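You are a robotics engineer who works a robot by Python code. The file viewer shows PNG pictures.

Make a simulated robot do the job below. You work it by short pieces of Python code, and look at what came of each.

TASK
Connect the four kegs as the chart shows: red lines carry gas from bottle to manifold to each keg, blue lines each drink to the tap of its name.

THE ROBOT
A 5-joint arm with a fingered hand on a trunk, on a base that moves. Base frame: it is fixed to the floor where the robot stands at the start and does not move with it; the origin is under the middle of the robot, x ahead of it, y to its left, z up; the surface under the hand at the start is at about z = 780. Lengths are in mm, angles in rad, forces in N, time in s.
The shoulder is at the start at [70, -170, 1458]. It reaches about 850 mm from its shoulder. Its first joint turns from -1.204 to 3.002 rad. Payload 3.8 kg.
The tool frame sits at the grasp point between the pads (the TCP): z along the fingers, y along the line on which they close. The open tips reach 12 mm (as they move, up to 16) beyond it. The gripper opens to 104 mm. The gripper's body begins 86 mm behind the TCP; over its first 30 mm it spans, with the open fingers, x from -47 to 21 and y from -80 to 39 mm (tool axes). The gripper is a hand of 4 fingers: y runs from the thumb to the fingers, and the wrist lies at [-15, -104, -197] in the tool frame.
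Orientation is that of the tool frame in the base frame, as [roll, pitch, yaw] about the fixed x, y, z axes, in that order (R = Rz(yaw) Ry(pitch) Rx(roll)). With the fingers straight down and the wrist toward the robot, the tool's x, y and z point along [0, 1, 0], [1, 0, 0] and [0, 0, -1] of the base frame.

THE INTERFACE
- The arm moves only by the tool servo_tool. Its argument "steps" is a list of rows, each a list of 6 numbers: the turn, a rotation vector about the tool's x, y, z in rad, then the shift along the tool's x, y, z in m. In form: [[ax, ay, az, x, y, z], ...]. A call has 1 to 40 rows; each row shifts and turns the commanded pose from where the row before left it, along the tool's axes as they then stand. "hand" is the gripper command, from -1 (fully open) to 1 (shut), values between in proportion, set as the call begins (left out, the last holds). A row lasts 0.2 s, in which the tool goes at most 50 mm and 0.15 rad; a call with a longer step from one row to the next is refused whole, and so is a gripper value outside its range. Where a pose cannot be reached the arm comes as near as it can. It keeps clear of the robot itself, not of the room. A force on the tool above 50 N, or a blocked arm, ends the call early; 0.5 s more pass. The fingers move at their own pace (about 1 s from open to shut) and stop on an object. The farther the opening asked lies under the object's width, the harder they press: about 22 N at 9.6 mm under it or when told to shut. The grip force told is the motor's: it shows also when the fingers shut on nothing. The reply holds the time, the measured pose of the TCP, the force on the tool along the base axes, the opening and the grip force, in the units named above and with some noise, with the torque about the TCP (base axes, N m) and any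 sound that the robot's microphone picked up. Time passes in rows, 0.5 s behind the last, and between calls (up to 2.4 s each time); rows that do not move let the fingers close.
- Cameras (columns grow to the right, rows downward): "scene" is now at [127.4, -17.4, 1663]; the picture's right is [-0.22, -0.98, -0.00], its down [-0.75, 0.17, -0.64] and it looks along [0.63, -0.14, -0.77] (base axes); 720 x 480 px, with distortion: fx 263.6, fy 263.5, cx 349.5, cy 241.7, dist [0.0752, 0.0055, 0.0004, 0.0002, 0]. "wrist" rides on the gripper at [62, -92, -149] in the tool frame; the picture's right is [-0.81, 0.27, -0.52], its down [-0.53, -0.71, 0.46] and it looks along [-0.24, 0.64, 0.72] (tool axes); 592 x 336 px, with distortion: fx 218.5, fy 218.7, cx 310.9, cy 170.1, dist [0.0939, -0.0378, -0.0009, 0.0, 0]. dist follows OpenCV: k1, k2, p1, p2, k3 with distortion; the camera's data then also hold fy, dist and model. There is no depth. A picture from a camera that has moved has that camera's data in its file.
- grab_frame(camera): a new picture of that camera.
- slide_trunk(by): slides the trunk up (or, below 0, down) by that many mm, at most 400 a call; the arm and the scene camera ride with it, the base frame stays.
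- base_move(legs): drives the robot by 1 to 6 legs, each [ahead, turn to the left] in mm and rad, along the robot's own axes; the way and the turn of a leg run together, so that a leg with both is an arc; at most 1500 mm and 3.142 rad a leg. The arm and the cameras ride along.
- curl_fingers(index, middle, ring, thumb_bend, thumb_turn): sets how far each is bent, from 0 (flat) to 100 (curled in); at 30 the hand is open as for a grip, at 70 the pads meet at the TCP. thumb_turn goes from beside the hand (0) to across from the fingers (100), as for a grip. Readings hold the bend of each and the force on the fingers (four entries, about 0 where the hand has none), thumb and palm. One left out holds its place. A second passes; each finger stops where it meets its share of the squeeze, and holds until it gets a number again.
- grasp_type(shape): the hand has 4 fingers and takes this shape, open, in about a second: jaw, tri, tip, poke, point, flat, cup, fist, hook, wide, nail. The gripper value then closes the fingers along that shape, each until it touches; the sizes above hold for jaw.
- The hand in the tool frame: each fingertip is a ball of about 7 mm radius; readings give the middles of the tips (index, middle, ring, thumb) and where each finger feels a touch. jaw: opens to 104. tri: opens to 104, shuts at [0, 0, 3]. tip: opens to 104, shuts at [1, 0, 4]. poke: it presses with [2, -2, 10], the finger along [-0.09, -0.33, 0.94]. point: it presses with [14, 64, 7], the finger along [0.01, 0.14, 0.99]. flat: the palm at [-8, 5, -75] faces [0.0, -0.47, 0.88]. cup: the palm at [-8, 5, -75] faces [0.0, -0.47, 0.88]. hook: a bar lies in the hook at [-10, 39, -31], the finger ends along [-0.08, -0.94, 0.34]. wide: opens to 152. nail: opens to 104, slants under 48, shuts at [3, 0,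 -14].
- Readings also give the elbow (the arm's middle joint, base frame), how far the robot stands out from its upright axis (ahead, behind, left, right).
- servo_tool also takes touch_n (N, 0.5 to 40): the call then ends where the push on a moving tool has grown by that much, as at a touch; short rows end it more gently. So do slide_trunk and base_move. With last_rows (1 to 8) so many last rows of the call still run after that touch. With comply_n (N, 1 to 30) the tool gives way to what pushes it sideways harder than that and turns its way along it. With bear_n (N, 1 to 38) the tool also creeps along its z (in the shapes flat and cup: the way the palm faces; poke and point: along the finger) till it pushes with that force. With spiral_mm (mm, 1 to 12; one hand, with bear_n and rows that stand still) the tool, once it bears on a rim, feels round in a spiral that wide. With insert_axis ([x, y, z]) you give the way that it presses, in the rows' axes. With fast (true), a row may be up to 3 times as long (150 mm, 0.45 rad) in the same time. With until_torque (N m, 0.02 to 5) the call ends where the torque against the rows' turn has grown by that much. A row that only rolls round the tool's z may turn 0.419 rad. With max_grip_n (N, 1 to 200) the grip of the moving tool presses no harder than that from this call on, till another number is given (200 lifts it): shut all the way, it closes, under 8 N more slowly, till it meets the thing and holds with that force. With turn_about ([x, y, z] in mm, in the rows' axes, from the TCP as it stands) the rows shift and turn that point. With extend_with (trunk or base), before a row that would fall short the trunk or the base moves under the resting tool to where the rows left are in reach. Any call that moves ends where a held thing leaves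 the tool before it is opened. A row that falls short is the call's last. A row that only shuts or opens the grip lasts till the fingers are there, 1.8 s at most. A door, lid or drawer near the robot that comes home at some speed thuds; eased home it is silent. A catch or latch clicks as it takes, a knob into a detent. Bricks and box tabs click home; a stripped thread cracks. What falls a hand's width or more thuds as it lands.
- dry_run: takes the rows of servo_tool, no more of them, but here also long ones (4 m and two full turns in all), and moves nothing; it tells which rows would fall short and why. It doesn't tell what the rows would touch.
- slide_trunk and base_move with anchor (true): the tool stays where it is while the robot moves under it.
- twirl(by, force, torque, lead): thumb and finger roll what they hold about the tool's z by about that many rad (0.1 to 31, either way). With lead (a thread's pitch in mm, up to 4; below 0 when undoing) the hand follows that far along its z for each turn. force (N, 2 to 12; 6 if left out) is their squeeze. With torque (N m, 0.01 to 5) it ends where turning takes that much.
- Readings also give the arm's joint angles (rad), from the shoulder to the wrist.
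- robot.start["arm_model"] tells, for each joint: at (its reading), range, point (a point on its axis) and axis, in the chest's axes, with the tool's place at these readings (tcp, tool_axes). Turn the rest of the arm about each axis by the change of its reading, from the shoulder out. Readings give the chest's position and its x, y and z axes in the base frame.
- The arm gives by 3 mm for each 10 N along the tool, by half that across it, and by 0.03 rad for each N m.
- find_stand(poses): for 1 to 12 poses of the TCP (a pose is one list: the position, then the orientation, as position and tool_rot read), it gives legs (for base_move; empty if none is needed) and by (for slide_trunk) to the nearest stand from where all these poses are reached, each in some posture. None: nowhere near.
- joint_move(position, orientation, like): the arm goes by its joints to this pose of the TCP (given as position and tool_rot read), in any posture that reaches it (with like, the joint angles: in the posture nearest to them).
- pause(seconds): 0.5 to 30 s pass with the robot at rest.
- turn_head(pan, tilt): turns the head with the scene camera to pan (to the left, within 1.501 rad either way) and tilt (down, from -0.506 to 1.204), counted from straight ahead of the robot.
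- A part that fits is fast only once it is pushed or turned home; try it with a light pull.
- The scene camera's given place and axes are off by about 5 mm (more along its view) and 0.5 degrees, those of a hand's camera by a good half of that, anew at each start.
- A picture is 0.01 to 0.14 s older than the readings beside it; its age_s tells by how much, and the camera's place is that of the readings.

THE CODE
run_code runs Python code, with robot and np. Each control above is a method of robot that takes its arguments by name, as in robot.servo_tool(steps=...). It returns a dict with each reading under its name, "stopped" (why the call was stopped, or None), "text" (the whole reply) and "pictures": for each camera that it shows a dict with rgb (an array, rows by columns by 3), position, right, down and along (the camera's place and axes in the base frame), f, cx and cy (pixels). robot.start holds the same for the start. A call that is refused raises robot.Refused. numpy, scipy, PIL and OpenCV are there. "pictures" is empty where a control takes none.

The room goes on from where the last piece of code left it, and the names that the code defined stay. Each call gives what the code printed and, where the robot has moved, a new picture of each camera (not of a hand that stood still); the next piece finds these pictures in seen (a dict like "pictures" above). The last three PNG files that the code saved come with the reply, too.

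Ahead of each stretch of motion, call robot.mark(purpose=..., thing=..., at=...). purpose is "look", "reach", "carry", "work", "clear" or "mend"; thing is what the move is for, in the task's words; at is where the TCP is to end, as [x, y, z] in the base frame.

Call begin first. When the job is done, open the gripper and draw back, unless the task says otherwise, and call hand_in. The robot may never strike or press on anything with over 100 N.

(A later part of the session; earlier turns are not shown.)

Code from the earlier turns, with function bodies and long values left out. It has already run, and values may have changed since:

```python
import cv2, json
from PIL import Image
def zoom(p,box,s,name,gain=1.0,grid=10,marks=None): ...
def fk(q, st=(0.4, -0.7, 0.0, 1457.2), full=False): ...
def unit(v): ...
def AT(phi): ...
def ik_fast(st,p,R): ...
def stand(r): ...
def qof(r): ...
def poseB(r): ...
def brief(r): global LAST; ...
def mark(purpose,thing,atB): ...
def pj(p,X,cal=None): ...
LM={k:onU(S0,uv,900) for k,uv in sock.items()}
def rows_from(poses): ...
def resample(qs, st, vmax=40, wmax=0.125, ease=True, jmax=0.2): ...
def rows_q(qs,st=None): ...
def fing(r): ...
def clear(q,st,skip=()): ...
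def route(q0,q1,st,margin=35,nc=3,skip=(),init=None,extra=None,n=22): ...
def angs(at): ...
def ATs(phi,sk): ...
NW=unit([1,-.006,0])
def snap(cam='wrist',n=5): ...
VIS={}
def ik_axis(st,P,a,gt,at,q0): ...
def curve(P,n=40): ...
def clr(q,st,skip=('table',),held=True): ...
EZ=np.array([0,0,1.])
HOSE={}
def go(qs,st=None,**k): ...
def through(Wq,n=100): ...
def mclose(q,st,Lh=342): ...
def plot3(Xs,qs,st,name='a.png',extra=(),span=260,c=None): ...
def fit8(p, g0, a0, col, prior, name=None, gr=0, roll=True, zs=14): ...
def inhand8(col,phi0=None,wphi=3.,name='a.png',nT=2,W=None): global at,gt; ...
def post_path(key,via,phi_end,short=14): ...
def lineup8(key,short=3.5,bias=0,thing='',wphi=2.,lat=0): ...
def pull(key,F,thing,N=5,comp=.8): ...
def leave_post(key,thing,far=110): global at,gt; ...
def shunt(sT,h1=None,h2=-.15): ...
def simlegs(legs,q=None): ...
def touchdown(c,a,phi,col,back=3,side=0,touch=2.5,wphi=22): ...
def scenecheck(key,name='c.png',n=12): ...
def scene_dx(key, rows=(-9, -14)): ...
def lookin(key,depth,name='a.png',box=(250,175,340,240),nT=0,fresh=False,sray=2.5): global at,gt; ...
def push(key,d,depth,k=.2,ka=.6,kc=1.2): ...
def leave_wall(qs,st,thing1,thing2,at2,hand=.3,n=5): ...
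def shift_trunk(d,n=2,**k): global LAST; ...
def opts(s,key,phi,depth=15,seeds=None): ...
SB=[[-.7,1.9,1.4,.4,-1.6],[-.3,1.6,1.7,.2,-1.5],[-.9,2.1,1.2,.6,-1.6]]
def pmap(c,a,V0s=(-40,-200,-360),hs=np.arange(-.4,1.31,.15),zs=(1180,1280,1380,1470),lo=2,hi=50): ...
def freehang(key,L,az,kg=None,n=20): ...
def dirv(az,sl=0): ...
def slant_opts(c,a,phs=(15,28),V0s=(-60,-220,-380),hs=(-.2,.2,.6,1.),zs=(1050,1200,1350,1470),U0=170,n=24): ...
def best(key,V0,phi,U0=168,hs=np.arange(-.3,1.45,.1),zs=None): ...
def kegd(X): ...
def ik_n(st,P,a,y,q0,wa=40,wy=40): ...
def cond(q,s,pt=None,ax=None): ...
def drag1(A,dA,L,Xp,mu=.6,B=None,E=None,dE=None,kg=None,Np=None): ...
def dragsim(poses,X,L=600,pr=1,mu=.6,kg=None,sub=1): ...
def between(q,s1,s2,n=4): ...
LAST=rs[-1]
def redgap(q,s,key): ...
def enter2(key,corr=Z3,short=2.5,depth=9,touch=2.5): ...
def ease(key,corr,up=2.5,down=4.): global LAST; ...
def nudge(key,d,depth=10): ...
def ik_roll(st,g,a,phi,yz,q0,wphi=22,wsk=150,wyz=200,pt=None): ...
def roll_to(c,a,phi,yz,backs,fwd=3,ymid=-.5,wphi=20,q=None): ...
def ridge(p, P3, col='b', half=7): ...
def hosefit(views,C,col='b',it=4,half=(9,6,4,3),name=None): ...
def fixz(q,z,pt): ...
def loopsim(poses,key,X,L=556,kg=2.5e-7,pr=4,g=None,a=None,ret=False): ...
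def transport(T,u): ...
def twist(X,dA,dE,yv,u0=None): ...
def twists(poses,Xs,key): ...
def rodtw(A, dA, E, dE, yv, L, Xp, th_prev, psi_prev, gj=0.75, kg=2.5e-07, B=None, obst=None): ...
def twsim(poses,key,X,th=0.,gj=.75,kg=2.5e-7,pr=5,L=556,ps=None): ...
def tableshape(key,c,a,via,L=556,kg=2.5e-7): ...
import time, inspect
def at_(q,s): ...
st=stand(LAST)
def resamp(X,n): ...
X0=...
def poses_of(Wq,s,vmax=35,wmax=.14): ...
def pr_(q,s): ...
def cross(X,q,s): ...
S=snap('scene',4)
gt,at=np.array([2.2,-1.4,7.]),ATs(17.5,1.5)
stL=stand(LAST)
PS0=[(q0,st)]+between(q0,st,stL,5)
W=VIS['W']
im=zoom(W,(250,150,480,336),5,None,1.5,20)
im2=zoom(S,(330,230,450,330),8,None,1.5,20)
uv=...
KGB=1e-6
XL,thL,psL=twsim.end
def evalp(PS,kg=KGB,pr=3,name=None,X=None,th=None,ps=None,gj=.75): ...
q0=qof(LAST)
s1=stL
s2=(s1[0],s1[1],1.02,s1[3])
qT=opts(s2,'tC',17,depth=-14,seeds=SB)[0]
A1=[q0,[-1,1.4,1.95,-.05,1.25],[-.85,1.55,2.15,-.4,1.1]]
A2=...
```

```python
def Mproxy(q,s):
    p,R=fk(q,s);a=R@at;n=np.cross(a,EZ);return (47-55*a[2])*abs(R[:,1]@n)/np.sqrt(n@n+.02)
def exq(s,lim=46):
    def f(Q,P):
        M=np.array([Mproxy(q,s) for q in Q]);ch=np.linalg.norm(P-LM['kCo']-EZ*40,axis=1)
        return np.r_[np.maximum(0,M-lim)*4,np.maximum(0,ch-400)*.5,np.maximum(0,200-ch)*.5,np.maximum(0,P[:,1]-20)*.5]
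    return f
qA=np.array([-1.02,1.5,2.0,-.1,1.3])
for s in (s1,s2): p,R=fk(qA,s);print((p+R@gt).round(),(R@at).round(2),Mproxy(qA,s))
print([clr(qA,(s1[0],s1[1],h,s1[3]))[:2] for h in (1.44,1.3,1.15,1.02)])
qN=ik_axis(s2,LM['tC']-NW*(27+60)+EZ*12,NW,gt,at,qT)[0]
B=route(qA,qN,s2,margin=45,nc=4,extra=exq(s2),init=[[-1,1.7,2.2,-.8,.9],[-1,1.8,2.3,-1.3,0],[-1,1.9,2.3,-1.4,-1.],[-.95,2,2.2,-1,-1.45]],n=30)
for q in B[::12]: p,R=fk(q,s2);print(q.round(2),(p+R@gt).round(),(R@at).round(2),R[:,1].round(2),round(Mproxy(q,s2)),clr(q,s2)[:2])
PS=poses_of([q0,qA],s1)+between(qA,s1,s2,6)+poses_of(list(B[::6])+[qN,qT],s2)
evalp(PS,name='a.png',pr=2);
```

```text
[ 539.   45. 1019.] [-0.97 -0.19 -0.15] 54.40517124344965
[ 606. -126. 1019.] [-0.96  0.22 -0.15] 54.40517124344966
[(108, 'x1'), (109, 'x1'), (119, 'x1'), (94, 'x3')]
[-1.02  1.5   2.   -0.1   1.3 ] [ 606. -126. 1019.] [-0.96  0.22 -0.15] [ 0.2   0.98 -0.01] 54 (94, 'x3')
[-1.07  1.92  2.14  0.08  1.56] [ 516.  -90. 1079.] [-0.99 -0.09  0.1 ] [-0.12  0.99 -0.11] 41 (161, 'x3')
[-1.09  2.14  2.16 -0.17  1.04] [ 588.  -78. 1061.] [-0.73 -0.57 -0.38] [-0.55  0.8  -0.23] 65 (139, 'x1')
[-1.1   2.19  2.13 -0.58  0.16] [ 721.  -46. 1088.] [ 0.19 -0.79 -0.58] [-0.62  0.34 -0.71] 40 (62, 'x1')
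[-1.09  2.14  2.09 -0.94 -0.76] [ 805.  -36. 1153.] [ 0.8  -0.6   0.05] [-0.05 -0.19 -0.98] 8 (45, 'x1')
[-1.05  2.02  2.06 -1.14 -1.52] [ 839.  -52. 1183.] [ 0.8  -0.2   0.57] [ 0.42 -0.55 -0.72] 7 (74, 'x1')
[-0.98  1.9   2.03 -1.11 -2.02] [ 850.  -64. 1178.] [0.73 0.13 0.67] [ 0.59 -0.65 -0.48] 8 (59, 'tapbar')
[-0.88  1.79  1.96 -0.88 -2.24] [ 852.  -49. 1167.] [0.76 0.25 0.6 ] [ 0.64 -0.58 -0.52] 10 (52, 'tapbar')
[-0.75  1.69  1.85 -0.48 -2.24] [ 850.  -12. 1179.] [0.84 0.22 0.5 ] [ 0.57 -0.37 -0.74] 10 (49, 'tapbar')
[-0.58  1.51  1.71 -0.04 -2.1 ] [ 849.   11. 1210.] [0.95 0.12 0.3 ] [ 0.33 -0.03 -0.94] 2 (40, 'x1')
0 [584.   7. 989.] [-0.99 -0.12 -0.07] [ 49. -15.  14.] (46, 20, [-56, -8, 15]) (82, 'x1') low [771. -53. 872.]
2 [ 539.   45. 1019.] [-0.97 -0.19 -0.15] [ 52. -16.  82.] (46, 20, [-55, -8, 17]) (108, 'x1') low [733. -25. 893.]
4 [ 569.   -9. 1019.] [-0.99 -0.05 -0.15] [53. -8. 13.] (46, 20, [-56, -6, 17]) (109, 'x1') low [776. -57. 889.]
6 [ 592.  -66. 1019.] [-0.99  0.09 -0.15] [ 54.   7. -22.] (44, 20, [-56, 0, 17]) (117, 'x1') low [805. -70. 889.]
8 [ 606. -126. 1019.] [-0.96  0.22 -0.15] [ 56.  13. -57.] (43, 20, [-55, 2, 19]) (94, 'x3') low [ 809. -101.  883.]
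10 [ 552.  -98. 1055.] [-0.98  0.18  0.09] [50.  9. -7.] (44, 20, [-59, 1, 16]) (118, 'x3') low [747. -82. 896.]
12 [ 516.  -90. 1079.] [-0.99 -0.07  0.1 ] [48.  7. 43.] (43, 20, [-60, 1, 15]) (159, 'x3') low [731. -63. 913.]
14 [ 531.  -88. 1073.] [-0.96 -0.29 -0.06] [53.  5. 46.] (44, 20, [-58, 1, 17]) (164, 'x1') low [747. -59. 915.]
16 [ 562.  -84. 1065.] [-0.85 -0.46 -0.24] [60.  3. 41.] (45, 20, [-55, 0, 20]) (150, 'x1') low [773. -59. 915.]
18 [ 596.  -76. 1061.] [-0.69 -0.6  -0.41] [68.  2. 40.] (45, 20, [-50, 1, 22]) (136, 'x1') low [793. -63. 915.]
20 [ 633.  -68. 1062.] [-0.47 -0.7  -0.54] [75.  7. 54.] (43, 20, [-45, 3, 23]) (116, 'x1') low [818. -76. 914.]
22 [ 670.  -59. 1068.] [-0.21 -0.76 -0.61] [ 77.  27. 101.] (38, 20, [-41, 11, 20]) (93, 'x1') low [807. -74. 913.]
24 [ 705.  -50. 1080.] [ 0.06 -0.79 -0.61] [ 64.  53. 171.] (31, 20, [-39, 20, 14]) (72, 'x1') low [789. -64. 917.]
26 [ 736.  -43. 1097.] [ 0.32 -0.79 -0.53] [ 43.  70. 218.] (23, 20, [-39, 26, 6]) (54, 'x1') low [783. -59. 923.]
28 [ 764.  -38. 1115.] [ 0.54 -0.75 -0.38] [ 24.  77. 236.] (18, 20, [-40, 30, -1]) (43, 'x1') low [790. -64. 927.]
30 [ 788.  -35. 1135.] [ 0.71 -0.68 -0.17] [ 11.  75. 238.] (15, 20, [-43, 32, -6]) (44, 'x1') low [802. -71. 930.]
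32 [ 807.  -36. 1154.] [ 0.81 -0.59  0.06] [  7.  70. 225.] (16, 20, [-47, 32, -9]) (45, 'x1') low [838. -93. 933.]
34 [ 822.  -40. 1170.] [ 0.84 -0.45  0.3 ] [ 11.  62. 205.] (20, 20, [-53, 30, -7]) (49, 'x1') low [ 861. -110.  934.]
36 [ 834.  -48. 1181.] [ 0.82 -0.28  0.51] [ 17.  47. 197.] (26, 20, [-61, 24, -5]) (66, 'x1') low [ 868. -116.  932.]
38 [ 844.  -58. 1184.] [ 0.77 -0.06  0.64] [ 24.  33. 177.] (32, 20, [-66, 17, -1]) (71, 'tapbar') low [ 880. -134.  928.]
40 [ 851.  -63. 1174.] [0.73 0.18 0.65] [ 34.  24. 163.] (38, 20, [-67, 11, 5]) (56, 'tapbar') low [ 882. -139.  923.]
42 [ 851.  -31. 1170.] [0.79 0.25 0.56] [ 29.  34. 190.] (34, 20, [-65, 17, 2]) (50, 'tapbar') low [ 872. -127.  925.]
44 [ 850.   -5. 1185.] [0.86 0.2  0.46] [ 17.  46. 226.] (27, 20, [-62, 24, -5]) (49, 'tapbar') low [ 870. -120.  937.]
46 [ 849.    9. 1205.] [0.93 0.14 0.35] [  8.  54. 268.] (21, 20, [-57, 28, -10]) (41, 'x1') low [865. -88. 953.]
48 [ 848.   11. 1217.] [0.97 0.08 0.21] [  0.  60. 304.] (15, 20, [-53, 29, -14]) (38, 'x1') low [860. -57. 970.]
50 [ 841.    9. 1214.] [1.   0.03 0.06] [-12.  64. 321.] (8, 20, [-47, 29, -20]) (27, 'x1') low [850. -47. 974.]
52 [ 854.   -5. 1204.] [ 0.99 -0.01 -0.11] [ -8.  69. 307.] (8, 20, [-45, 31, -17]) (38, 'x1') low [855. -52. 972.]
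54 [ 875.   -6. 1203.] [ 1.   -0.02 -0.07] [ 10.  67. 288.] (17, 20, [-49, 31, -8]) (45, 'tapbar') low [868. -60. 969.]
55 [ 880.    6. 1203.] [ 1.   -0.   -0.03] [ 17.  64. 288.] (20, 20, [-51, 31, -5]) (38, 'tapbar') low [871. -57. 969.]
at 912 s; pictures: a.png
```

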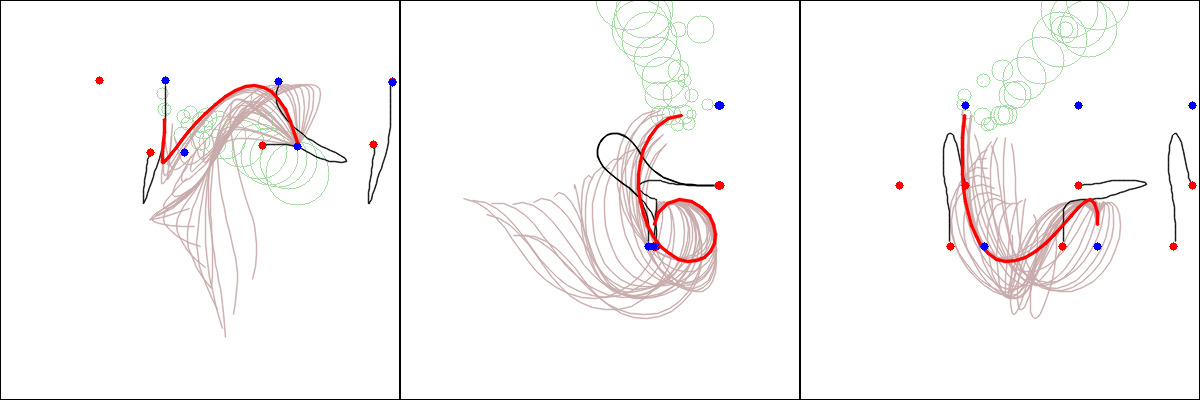

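```python
qA=np.array([-1.03,1.36,1.95,-.12,1.22])
qN=ik_axis(s2,LM['tC']-NW*(27+48)+[0,-8,2],unit(NW+[0,-.05,.08]),gt,at,qT)[0];print(qN.round(2),qT.round(2))
A2=[qA,[-1.05,1.35,2.2,-.8,.75],[-1.05,1.42,2.3,-1.25,.05],[-1.03,1.58,2.3,-1.4,-.65],[-1.0,1.78,2.27,-1.33,-1.2],[-.95,1.93,2.12,-.92,-1.5],[-.85,1.88,1.9,-.42,-1.58],qN,qT]
print([clr(qA,(s1[0],s1[1],h,s1[3]))[:2] for h in (1.44,1.3,1.15,1.02)])
PS=poses_of([q0,qA],s1)+between(qA,s1,s2,6)+poses_of(A2,s2)
evalp(PS,name='a.png',pr=2);
```

```text
[-0.51  1.35  1.68  0.05 -1.93] [-0.75  1.81  1.58  0.14 -1.54]
[(111, 'x1'), (119, 'x1'), (103, 'x3'), (80, 'x3')]
0 [588.  -4. 980.] [-0.99 -0.09 -0.08] [ 48. -12.   3.] (45, 20, [-57, -8, 15]) (90, 'x1') low [782. -59. 868.]
2 [558.  18. 993.] [-0.98 -0.1  -0.17] [ 52. -13.  34.] (45, 20, [-55, -7, 16]) (111, 'x1') low [765. -50. 880.]
4 [584. -38. 993.] [-0.98  0.04 -0.17] [ 52.   0. -12.] (44, 20, [-56, -2, 17]) (120, 'x1') low [804. -68. 879.]
6 [601. -98. 993.] [-0.97  0.18 -0.17] [ 53.  10. -51.] (43, 20, [-55, 1, 17]) (105, 'x3') low [800. -97. 875.]
8 [ 611. -159.  993.] [-0.94  0.31 -0.17] [ 57.  19. -62.] (42, 20, [-53, 3, 19]) (80, 'x3') low [ 786. -111.  869.]
10 [ 618. -178.  992.] [-0.88  0.22 -0.41] [ 60.  30. -51.] (40, 20, [-48, 8, 19]) (111, 'x3') low [ 803. -101.  880.]
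12 [ 631. -203. 1003.] [-0.8   0.04 -0.59] [ 55.  46. -29.] (35, 20, [-43, 14, 17]) (122, 'kegC') low [ 803. -100.  894.]
14 [ 650. -226. 1019.] [-0.69 -0.17 -0.7 ] [44. 60.  1.] (29, 20, [-40, 20, 12]) (120, 'x3') low [823. -92. 909.]
16 [ 670. -242. 1041.] [-0.56 -0.41 -0.72] [33. 68. 30.] (24, 20, [-40, 25, 7]) (96, 'x3') low [821. -95. 919.]
18 [ 690. -252. 1064.] [-0.4  -0.62 -0.67] [23. 71. 56.] (21, 20, [-40, 28, 3]) (72, 'x3') low [838. -94. 926.]
20 [ 712. -255. 1085.] [-0.23 -0.8  -0.55] [16. 71. 77.] (18, 20, [-42, 29, -1]) (54, 'x3') low [836. -97. 929.]
22 [ 734. -246. 1109.] [-0.03 -0.92 -0.4 ] [12. 69. 96.] (17, 20, [-44, 30, -4]) (51, 'x3') low [837. -99. 932.]
24 [ 754. -228. 1131.] [ 0.17 -0.96 -0.21] [ 11.  65. 113.] (18, 20, [-48, 30, -6]) (68, 'x3') low [ 839. -101.  933.]
26 [ 768. -200. 1148.] [ 0.37 -0.93 -0.03] [ 13.  61. 130.] (19, 20, [-51, 29, -6]) (74, 'x2') low [ 838. -102.  933.]
28 [ 780. -165. 1164.] [ 0.55 -0.82  0.14] [ 15.  57. 152.] (22, 20, [-54, 28, -5]) (80, 'x2') low [ 857. -102.  936.]
30 [ 790. -125. 1177.] [ 0.7  -0.65  0.29] [ 18.  52. 178.] (24, 20, [-57, 26, -5]) (93, 'x2') low [855. -93. 939.]
32 [ 797.  -73. 1179.] [ 0.83 -0.42  0.37] [ 19.  51. 203.] (24, 20, [-57, 25, -4]) (90, 'x1') low [853. -92. 940.]
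34 [ 804.  -22. 1170.] [ 0.93 -0.19  0.32] [ 17.  54. 227.] (22, 20, [-55, 25, -5]) (50, 'x1') low [849. -95. 940.]
36 [ 825.    6. 1172.] [ 0.98 -0.08  0.18] [ 15.  60. 250.] (20, 20, [-52, 28, -5]) (21, 'x1') low [860. -88. 950.]
38 [ 846.    6. 1197.] [ 0.99 -0.05  0.11] [  8.  66. 281.] (17, 20, [-50, 31, -10]) (29, 'x1') low [866. -67. 962.]
40 [ 860.   -5. 1200.] [ 1.   -0.03  0.06] [ -0.  64. 291.] (13, 20, [-50, 30, -14]) (41, 'x1') low [866. -63. 964.]
42 [ 880.    6. 1203.] [ 1.   -0.   -0.03] [ 17.  64. 288.] (20, 20, [-51, 31, -5]) (38, 'tapbar') low [871. -57. 969.]
42 [ 880.    6. 1203.] [ 1.   -0.   -0.03] [ 17.  64. 288.] (20, 20, [-51, 31, -5]) (38, 'tapbar') low [871. -57. 969.]
at 912 s; pictures: a.png
```

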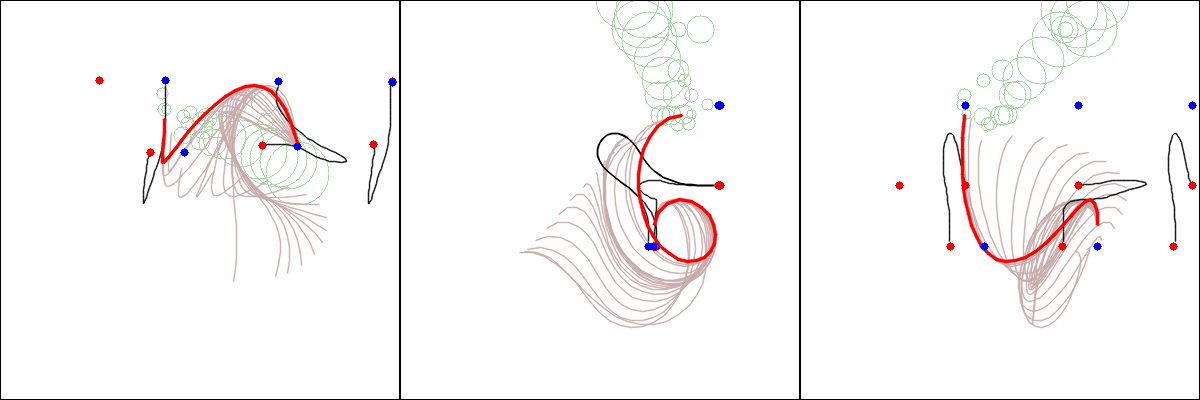

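```python
mark('carry','the blue CIDER line to the CIDER tap',fk(qA,s2)[0])
r=go(resample(through([qof(LAST),qA]),s1,vmax=25,wmax=.1))
brief(robot.base_move(legs=[[0,float(1.02-stand(LAST)[2])]]));fing(LAST);st=stand(LAST)
brief(robot.turn_head(pan=-.7,tilt=.8))
inhand8('b',17.5,4,nT=0,name='b.png')
S=snap('scene',4);uv=pj(S,[760,-80,1000]);zoom(S,(uv[0]-120,uv[1]-90,uv[0]+120,uv[1]+90),5.5,'a.png',1.5,20);
```

```text
t=913.0 stop=None P=[559.8  19.7 998.8] F=[ 0.6 -0.1 -0.3] T=[0.03 0.02 0.04] w=10.4 gf=10.2 q=[-1.031  1.36   1.948 -0.117  1.22 ] st=[ 167.622 -197.157    1.436 1482.8  ]
    ['touch: [[1.1, 6.6, 4.3], -, -, [1.0, -8.5, 2.6]]', "joints allow a turn about the tool's z of: [0.349, 0.0]"]
t=914.9 stop=None P=[ 613.7 -160.1  998.2] F=[-0.2  0.3 -0.1] T=[ 0.   -0.01  0.02] w=10.4 gf=10.1 q=[-1.031  1.358  1.946 -0.112  1.22 ] st=[ 167.993 -196.908    1.017 1483.2  ]
    ['touch: [[1.1, 5.2, 4.9], -, -, [1.4, -9.0, 3.4]]']
   tips [[0.8, 11.0, 4.4], [-7.9, -1.7, -59.3], [-25.5, -4.8, -66.5], [-0.6, -15.4, 3.4]] forces [9.0, 0.1, 0.0, 0.0, 9.0, 0.1] bend [66.0, 100.0, 100.0, 64.0, 100.0]
t=916.2 stop=None P=[ 615.1 -160.4  998.3] F=[0.3 0.7 0. ] T=[-0.    0.02  0.02] w=10.4 gf=9.8 q=[-1.031  1.36   1.944 -0.11   1.222] st=[ 167.759 -197.442    1.018 1483.   ]
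    ['touch: [[0.6, 5.8, 4.0], -, -, [0.4, -8.7, 2.7]]']
   in hand [ 1.8 -1.6  6.3] phi 9.8 skew 0.9 offset 2.7 ym -1.6 cost 14.2 tip px [273.6 198.3] 8.8 [0.8, 11.0, 4.4] [-0.6, -15.4, 3.4]
at 920 s; pictures: scene, wrist, b.png, a.png
```

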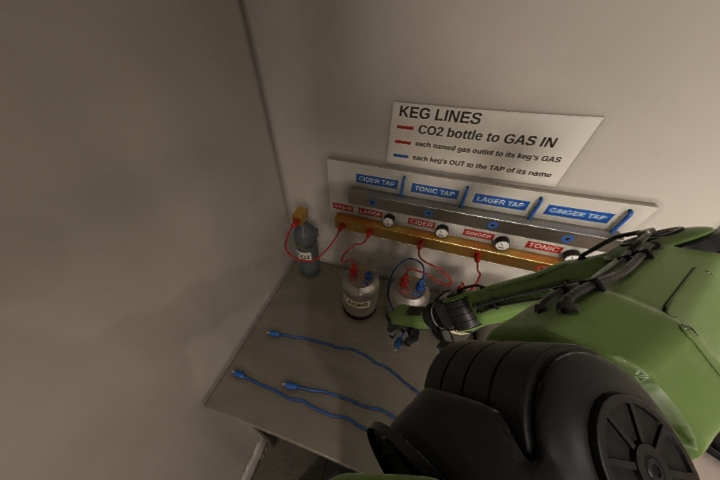

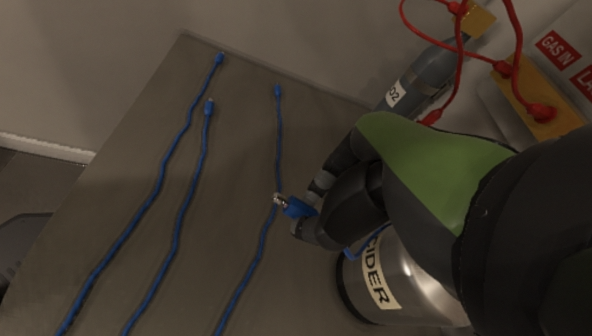

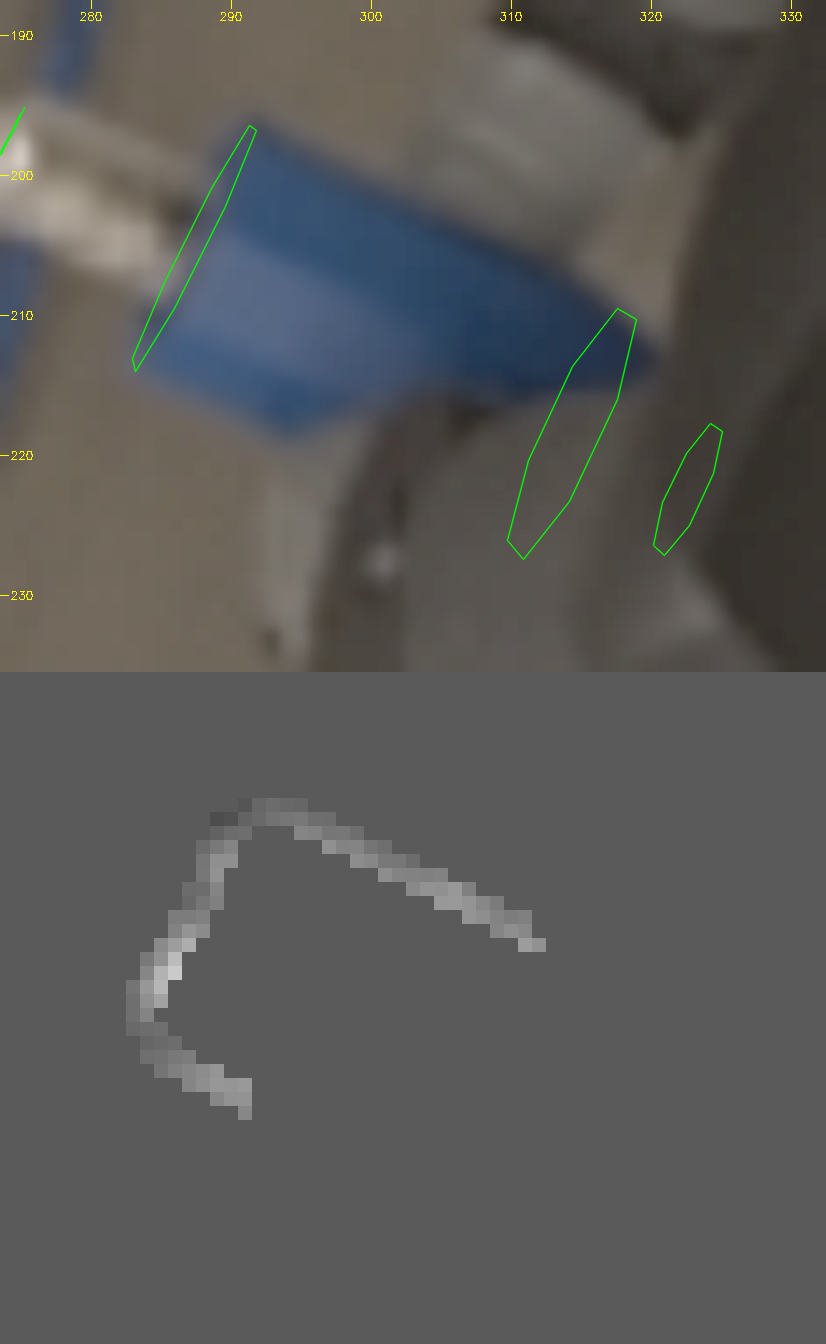

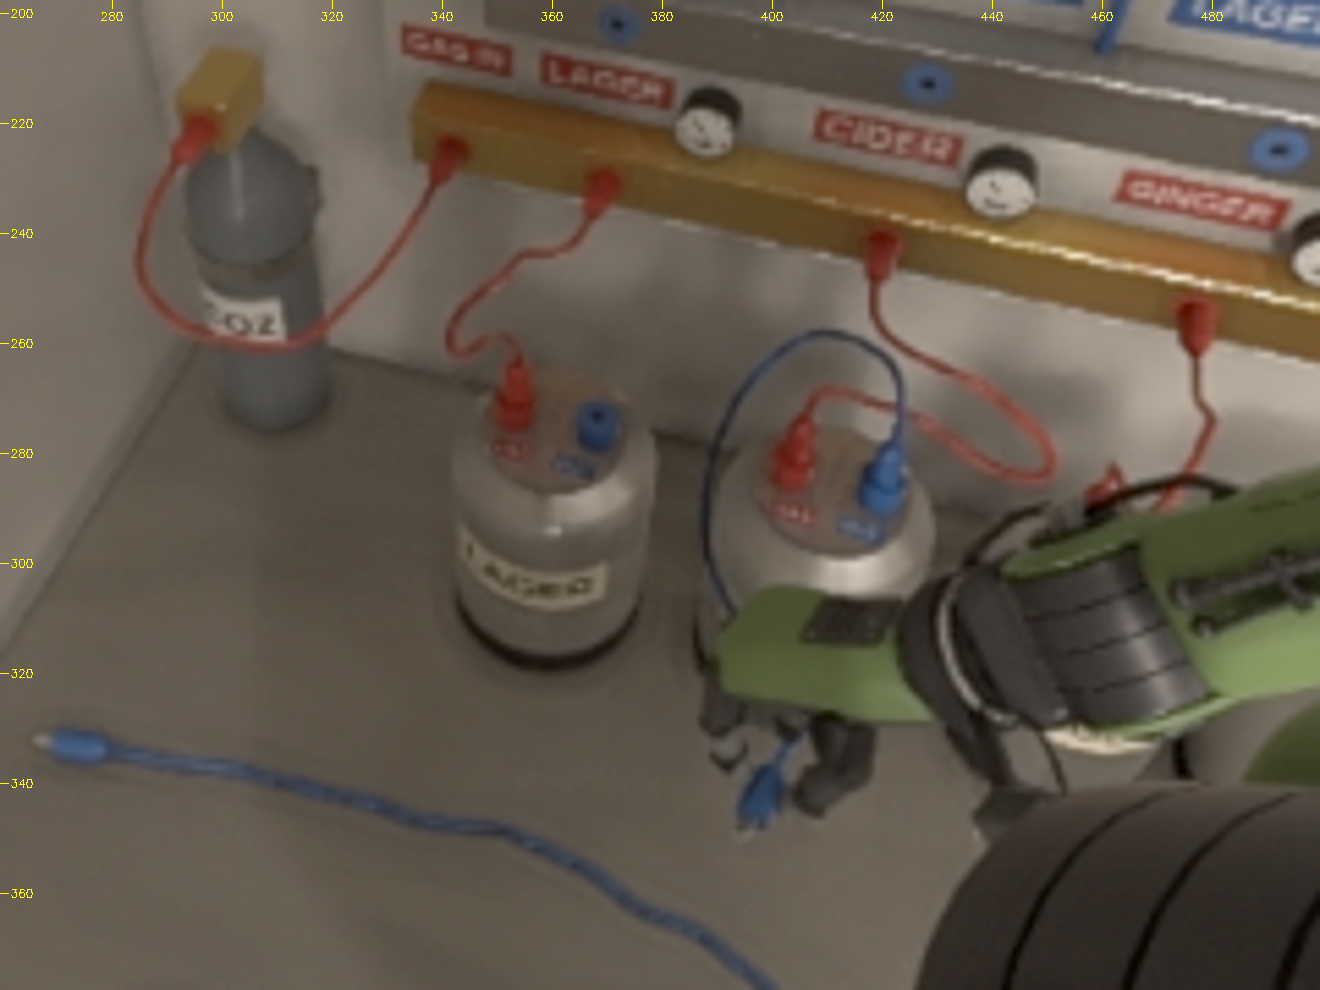

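```python
st=stand(LAST);gt,at=np.array([2.0,-1.5,6.4]),ATs(12,1)
qT=opts(st,'tC',13,depth=-40,seeds=SB)[0];print(qT.round(2))
A2=[qof(LAST),[-1.05,1.35,2.2,-.8,.75],[-1.04,1.43,2.3,-1.22,.05],[-1.02,1.6,2.3,-1.36,-.65],[-1.0,1.8,2.27,-1.3,-1.2],[-.93,1.93,2.12,-.92,-1.5],[-.8,1.84,1.92,-.42,-1.58],qT]
qs=resample(through(A2),st,vmax=34,wmax=.135,jmax=.16);print(len(qs),[clr(q,st)[:2] for q in qs[::3]],clr(qs[-1],st))
mark('carry','the blue CIDER line to the CIDER tap',fk(qT,st)[0])
r=go(qs);fing(r)
inhand8('b',12,6,nT=0,name='b.png')
S=snap('scene',4);uv=pj(S,[820,-60,1100]);zoom(S,(uv[0]-90,uv[1]-70,uv[0]+90,uv[1]+70),7,'a.png',1.5,20);
```

```text
[-0.68  1.68  1.62  0.19 -1.67]
36 [(77, 'x3'), (112, 'x3'), (121, 'x3'), (95, 'x3'), (64, 'x3'), (58, 'x3'), (77, 'x2'), (83, 'x2'), (96, 'x2'), (50, 'x1'), (17, 'x1'), (31, 'x1')] (42, 'x1', 20)
DRY would fall short: row 17, 31, 32, 33, 34, 35 (row 17: the arm can't take that pose from this posture; short by 9.0 mm and 0.07 rad; another posture of the arm reaches the last pose; with extend_with the robot looks for a place from which the rows are in reach)
fingertips at the last pose, as now ben
Traceback (most recent call last):
  File "code451", line 6, in <module>
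    r=go(qs);fing(r)
  File "code154", line 3, in go
    if not d.startswith('every row'): print('DRY',d[:300]);raise SystemExit
                                                           ^^^^^^^^^^^^^^^^
SystemExit
at 920 s; pictures: scene, wrist
```

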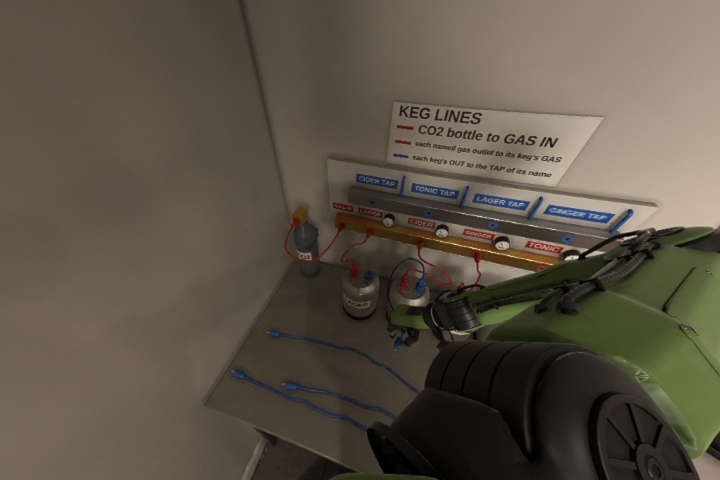

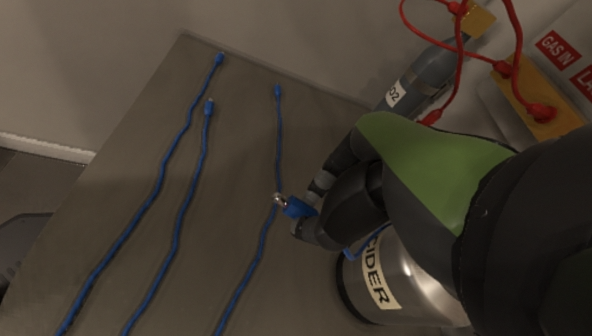

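```python
rows=rows_q(qs);print(robot.dry_run(steps=rows)['text'])
for i in (15,16,17,18,19,29,30,31,32,33,34,35): print(i,qs[i].round(2),round(mclose(qs[i],st)),clear(qs[i],st))
for n in (31,33,35): print(n,robot.dry_run(steps=rows[:n])['text'][:260])
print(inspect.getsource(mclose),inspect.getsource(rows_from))
```

```text
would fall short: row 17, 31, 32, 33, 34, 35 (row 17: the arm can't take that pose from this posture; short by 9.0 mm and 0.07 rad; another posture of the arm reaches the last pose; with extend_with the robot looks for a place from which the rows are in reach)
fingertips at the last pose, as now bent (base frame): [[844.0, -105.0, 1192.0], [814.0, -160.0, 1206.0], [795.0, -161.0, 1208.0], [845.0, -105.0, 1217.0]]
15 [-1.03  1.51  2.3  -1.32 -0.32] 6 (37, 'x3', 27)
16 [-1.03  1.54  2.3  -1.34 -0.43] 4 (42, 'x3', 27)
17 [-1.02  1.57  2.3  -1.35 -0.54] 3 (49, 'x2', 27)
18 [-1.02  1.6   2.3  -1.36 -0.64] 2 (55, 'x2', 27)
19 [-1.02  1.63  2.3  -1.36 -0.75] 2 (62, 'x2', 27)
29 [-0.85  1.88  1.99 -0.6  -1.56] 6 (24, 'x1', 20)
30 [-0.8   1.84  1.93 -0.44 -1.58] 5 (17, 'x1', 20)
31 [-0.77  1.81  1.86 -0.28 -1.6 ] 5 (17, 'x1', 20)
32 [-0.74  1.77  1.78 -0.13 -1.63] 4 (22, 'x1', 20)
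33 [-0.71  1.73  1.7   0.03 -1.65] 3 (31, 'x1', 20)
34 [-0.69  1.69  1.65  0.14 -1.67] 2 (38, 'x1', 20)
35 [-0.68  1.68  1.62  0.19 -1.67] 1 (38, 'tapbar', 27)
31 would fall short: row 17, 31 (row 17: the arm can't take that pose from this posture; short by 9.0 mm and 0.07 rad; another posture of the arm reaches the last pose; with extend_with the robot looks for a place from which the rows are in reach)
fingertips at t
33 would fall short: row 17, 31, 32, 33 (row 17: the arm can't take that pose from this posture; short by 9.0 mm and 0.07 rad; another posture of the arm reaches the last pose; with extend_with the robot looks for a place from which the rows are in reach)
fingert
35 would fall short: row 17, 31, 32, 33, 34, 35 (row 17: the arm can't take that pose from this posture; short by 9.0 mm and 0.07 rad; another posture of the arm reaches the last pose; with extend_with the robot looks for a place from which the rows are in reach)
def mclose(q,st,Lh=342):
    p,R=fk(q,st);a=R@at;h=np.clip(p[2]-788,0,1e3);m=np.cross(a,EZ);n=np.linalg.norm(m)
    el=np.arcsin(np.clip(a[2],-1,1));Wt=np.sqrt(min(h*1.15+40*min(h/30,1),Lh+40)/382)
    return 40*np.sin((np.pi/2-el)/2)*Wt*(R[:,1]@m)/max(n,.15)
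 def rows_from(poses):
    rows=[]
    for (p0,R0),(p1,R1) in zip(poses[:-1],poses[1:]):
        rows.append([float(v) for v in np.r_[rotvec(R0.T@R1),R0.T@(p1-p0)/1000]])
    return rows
at 923 s; pictures: scene, wrist
```

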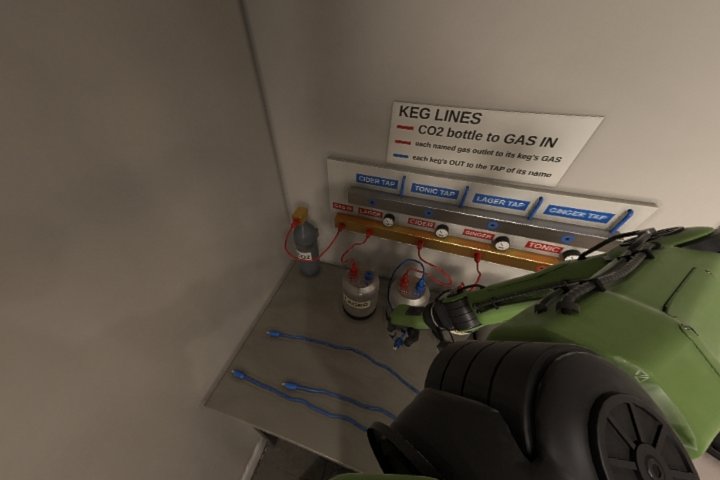

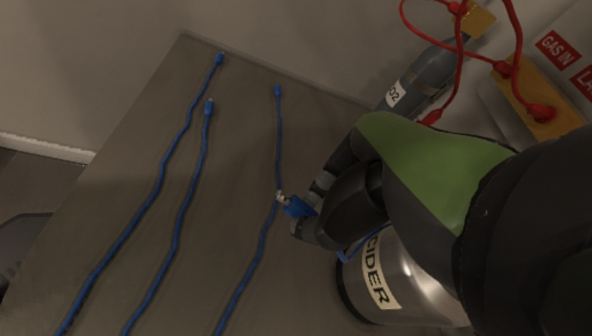

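```python
W=dict(seen['wrist']);W0=VIS['W']
for k in W0:
    if k not in W: W[k]=W0[k]
W['pose']=W0['pose']
for ph in (0,-15):
    g_,a_=fit8(W,[1.5,-1.6,6],AT(ph),'b',lambda g,a:[(g[1]+1.6)/.25,(g[2]-6.2)/1.],'a.png');print(g_.round(1),angs(a_),round(fit8.cost,1))
def sv6(q,s):
    p,R,pts,ax=fk(q,s,True);J=np.array([np.r_[np.cross(a,p-o),200*a] for o,a in zip(pts,ax)]).T;return np.linalg.svd(J)[1][-1]
print([(i,round(sv6(q,st))) for i,q in enumerate(qs)])
for q in ([-1.0,1.57,2.3,-1.35,-.54],[-1.0,1.57,2.0,-.1,1.2],[-1,1.57,2.2,-.8,.7]): print(q,[(np.round(o[0],2),round(o[1],1)) for o in ik_fast(st,*fk(q,st))],sv6(q,st))
```

```text
[ 2.8 -1.6  6.2] phi -7.5 skew 2.4 8.1
[ 2.8 -1.6  6.2] phi -7.5 skew 2.4 8.1
[(0, 89), (1, 82), (2, 71), (3, 60), (4, 50), (5, 43), (6, 36), (7, 30), (8, 25), (9, 21), (10, 18), (11, 14), (12, 12), (13, 9), (14, 7), (15, 5), (16, 3), (17, 3), (18, 4), (19, 6), (20, 8), (21, 11), (22, 14), (23, 17), (24, 20), (25, 25), (26, 31), (27, 39), (28, 46), (29, 54), (30, 63), (31, 73), (32, 83), (33, 92), (34, 93), (35, 95)]
[-1.0, 1.57, 2.3, -1.35, -0.54] [] 2.7851921015636107
[-1.0, 1.57, 2.0, -0.1, 1.2] [] 88.00560562808754
[-1, 1.57, 2.2, -0.8, 0.7] [] 36.00825822969523
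at 923 s; pictures: a.png
```

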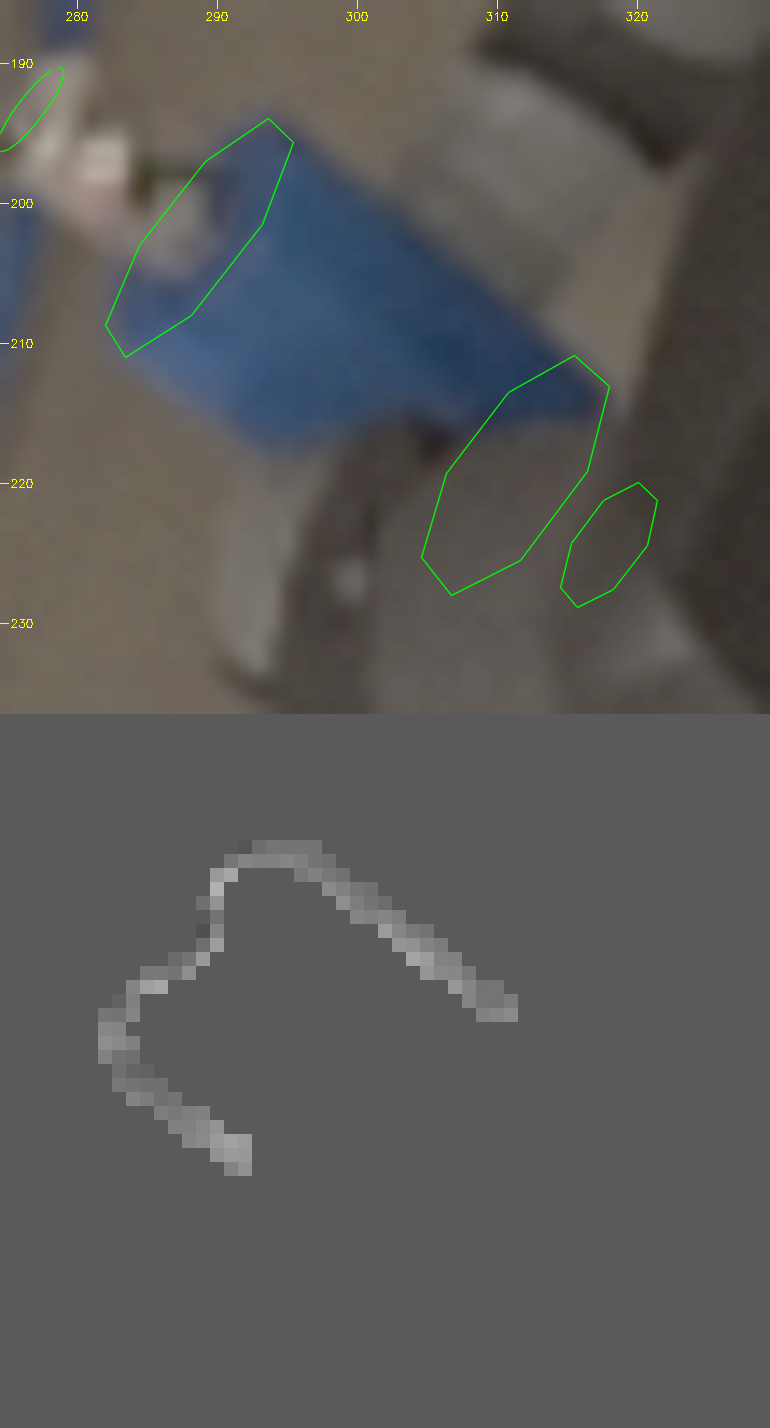

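```python
gt,at=np.array([2.5,-1.6,6.2]),ATs(-10,1)
XL,thL,psL=None,None,None
PSx=[(PS0[0][0],PS0[0][1])]
Xs,Ms=twsim(PS0+poses_of([PS0[-1][0],qA],s1)+between(qA,s1,st,6),'kCo',X0,kg=KGB,pr=0);XL,thL,psL=twsim.end;print(Ms[-1])
q0=qof(LAST)
qT=ik_axis(st,LM['tC']-NW*(27+30),NW,gt,AT(10),np.array([-.7,1.75,1.6,.15,-1.6]))[0];print(qT.round(2))
for A2 in ([q0,[-1.06,1.22,2.2,-.75,.7],[-1.04,1.2,2.3,-1.1,-.05],[-.95,1.27,2.3,-1.15,-.8],[-.85,1.38,2.2,-.95,-1.4],[-.75,1.55,1.95,-.45,-1.68],qT],
           [q0,[-1.07,1.62,2.15,-.55,.95],[-1.07,1.85,2.28,-1.15,.2],[-1.05,1.93,2.28,-1.35,-.6],[-1.0,1.98,2.2,-1.2,-1.25],[-.9,1.95,2.0,-.65,-1.6],qT]):
    PS=poses_of(A2,st);evalp(PS,pr=3);print([round(sv6(q,st)) for q,s in PS]);print()
for ph in (-5,0,5,10):
    for dep in (3,15):
        q=ik_axis(st,LM['tC']-NW*(27-dep),NW,gt,AT(ph),qT)[0];print(ph,dep,q.round(2),clr(q,st),round(cond(q,st)))
```

```text
[ 42.211  13.518 -64.952]
[-0.74  1.77  1.55  0.28 -1.64]
0 [ 605. -176.  986.] [-0.93  0.33  0.19] [ 45.  17. -61.] (60, 20, [-48, 3, 40]) (99, 'x3') low [ 770. -122.  851.]
3 [ 603. -221.  990.] [-0.97  0.19 -0.14] [ 51.  29. -44.] (58, 20, [-42, 8, 40]) (137, 'x3') low [ 757. -143.  864.]
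6 [ 622. -250. 1011.] [-0.94 -0.12 -0.33] [ 47.  45. -22.] (53, 20, [-39, 16, 36]) (135, 'x3') low [ 770. -124.  883.]
9 [ 645. -259. 1031.] [-0.8  -0.48 -0.36] [35. 55.  8.] (48, 20, [-40, 23, 31]) (111, 'x3') low [ 783. -112.  897.]
12 [ 678. -239. 1053.] [-0.54 -0.78 -0.31] [29. 56. 34.] (46, 20, [-44, 25, 28]) (87, 'x3') low [830. -96. 906.]
15 [ 709. -202. 1080.] [-0.2  -0.96 -0.19] [27. 55. 75.] (45, 20, [-46, 26, 26]) (92, 'x3') low [837. -91. 910.]
18 [ 740. -152. 1098.] [ 0.18 -0.98 -0.04] [ 26.  56. 121.] (44, 20, [-48, 26, 25]) (103, 'x3') low [838. -80. 912.]
21 [ 778.  -85. 1124.] [ 0.53 -0.85  0.08] [ 12.  67. 177.] (38, 20, [-48, 30, 17]) (76, 'x2') low [837. -91. 915.]
24 [ 823.  -21. 1157.] [ 0.8 -0.6  0.1] [  6.  73. 212.] (35, 20, [-46, 32, 14]) (40, 'x1') low [ 868. -103.  942.]
27 [ 863.    3. 1203.] [ 0.94 -0.35  0.02] [ 16.  63. 286.] (40, 20, [-50, 30, 19]) (49, 'board') low [873. -38. 973.]
27 [ 863.    3. 1203.] [ 0.94 -0.35  0.02] [ 16.  63. 286.] (40, 20, [-50, 30, 19]) (49, 'board') low [873. -38. 973.]
[75, 63, 54, 47, 42, 38, 34, 32, 30, 30, 29, 28, 27, 26, 25, 24, 23, 24, 24, 26, 29, 34, 41, 52, 66, 81, 92, 95]

0 [ 617. -158.  999.] [-0.95  0.24  0.21] [ 45.  16. -64.] (60, 20, [-48, 3, 40]) (92, 'x3') low [ 787. -110.  858.]
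3 [ 640. -156. 1020.] [-1.    0.01 -0.09] [ 51.  27. -52.] (59, 20, [-43, 10, 41]) (127, 'x3') low [835. -97. 881.]
6 [ 682. -158. 1049.] [-0.91 -0.24 -0.35] [ 56.  42. -15.] (54, 20, [-36, 16, 38]) (127, 'x2') low [860. -99. 888.]
9 [ 720. -158. 1087.] [-0.7  -0.51 -0.49] [50. 48. -6.] (53, 20, [-40, 20, 36]) (116, 'x2') low [ 890. -152.  918.]
12 [ 754. -154. 1125.] [-0.44 -0.76 -0.47] [39. 63. 52.] (47, 20, [-39, 27, 30]) (108, 'x2') low [ 892. -145.  932.]
15 [ 779. -144. 1161.] [-0.17 -0.94 -0.3 ] [ 13.  67. 147.] (38, 20, [-46, 30, 18]) (97, 'x2') low [879. -84. 946.]
18 [ 791. -121. 1186.] [ 0.09 -1.   -0.01] [  6.  60. 185.] (37, 20, [-52, 29, 16]) (102, 'x2') low [876. -66. 957.]
21 [ 799.  -84. 1195.] [ 0.33 -0.9   0.29] [  6.  50. 210.] (40, 20, [-57, 25, 17]) (87, 'x1') low [878. -58. 960.]
24 [ 811.  -37. 1188.] [ 0.57 -0.66  0.49] [ 10.  40. 236.] (43, 20, [-59, 19, 19]) (57, 'x1') low [870. -35. 961.]
27 [ 822.   12. 1176.] [ 0.81 -0.45  0.37] [ 18.  51. 264.] (43, 20, [-55, 24, 22]) (18, 'x1') low [873. -27. 964.]
30 [ 852.   14. 1193.] [ 0.92 -0.37  0.11] [ 16.  61. 286.] (41, 20, [-51, 29, 20]) (34, 'x1') low [871. -37. 967.]
31 [ 863.    3. 1203.] [ 0.94 -0.35  0.02] [ 16.  63. 286.] (40, 20, [-50, 30, 19]) (49, 'board') low [873. -38. 973.]
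[79, 71, 63, 56, 49, 43, 38, 33, 29, 26, 24, 23, 23, 24, 25, 26, 27, 28, 29, 30, 31, 32, 33, 35, 37, 43, 52, 63, 76, 88, 92, 95]

-5 3 [-1.04  2.15  1.1   0.81 -1.53] (-14, 'wall', 23) 36
-5 15 [-1.1   2.2   1.    0.88 -1.49] (-26, 'wall', 23) 32
0 3 [-0.97  2.08  1.22  0.65 -1.53] (-1, 'wall', 23) 39
0 15 [-1.02  2.13  1.14  0.71 -1.49] (-13, 'wall', 23) 37
5 3 [-0.91  2.01  1.32  0.51 -1.52] (11, 'tapbar', 16) 42
5 15 [-0.95  2.06  1.25  0.56 -1.49] (-1, 'tapbar', 16) 40
10 3 [-0.86  1.95  1.41  0.37 -1.51] (17, 'tapbar', 18) 44
10 15 [-0.9   2.01  1.35  0.42 -1.47] (5, 'tapbar', 18) 43
at 923 s; pictures: none, as the robot has not moved
```

```python
A2=[q0,[-1.06,1.22,2.2,-.75,.7],[-1.04,1.2,2.3,-1.1,-.05],[-.95,1.27,2.3,-1.15,-.8],[-.85,1.38,2.2,-.95,-1.4],[-.75,1.55,1.95,-.45,-1.68],qT]
qs=resample(through(A2),st,vmax=36,wmax=.14,jmax=.17)
mark('carry','the blue CIDER line to the CIDER tap',fk(qT,st)[0])
r=go(qs);fing(r)
inhand8('b',None,6,nT=0,name='b.png')
S=snap('scene',3);uv=pj(S,[820,-60,1100]);zoom(S,(uv[0]-90,uv[1]-70,uv[0]+90,uv[1]+70),7,'a.png',1.5,20);
```

```text
t=929.4 stop=None P=[ 859.1   -1.7 1201.5] F=[-0.1 -1.3 -0.7] T=[-0.02  0.03  0.  ] w=11.7 gf=9.3 q=[-0.74   1.772  1.555  0.274 -1.639] st=[ 167.772 -197.541    1.018 1483.   ]
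    ['touch: [[1.5, 5.7, 3.7], -, -, [0.9, -9.4, 3.0]]', "joints allow a turn about the tool's z of: [0.0, 0.0]"]
   tips [[0.1, 9.9, 3.6], [-7.9, -1.7, -59.3], [-25.5, -4.8, -66.5], [-1.0, -15.7, 3.6]] forces [9.3, 0.0, 0.0, 0.0, 9.1, 0.0] bend [68.0, 100.0, 100.0, 64.0, 100.0]
   in hand [ 2.1 -2.1  5.5] phi -6.0 skew 4.0 offset 2.4 ym -2.1 cost 20.8 tip px [277.4 193.4] 9.3 [0.1, 9.9, 3.6] [-1.0, -15.7, 3.6]
at 933 s; pictures: scene, wrist, b.png, a.png
```

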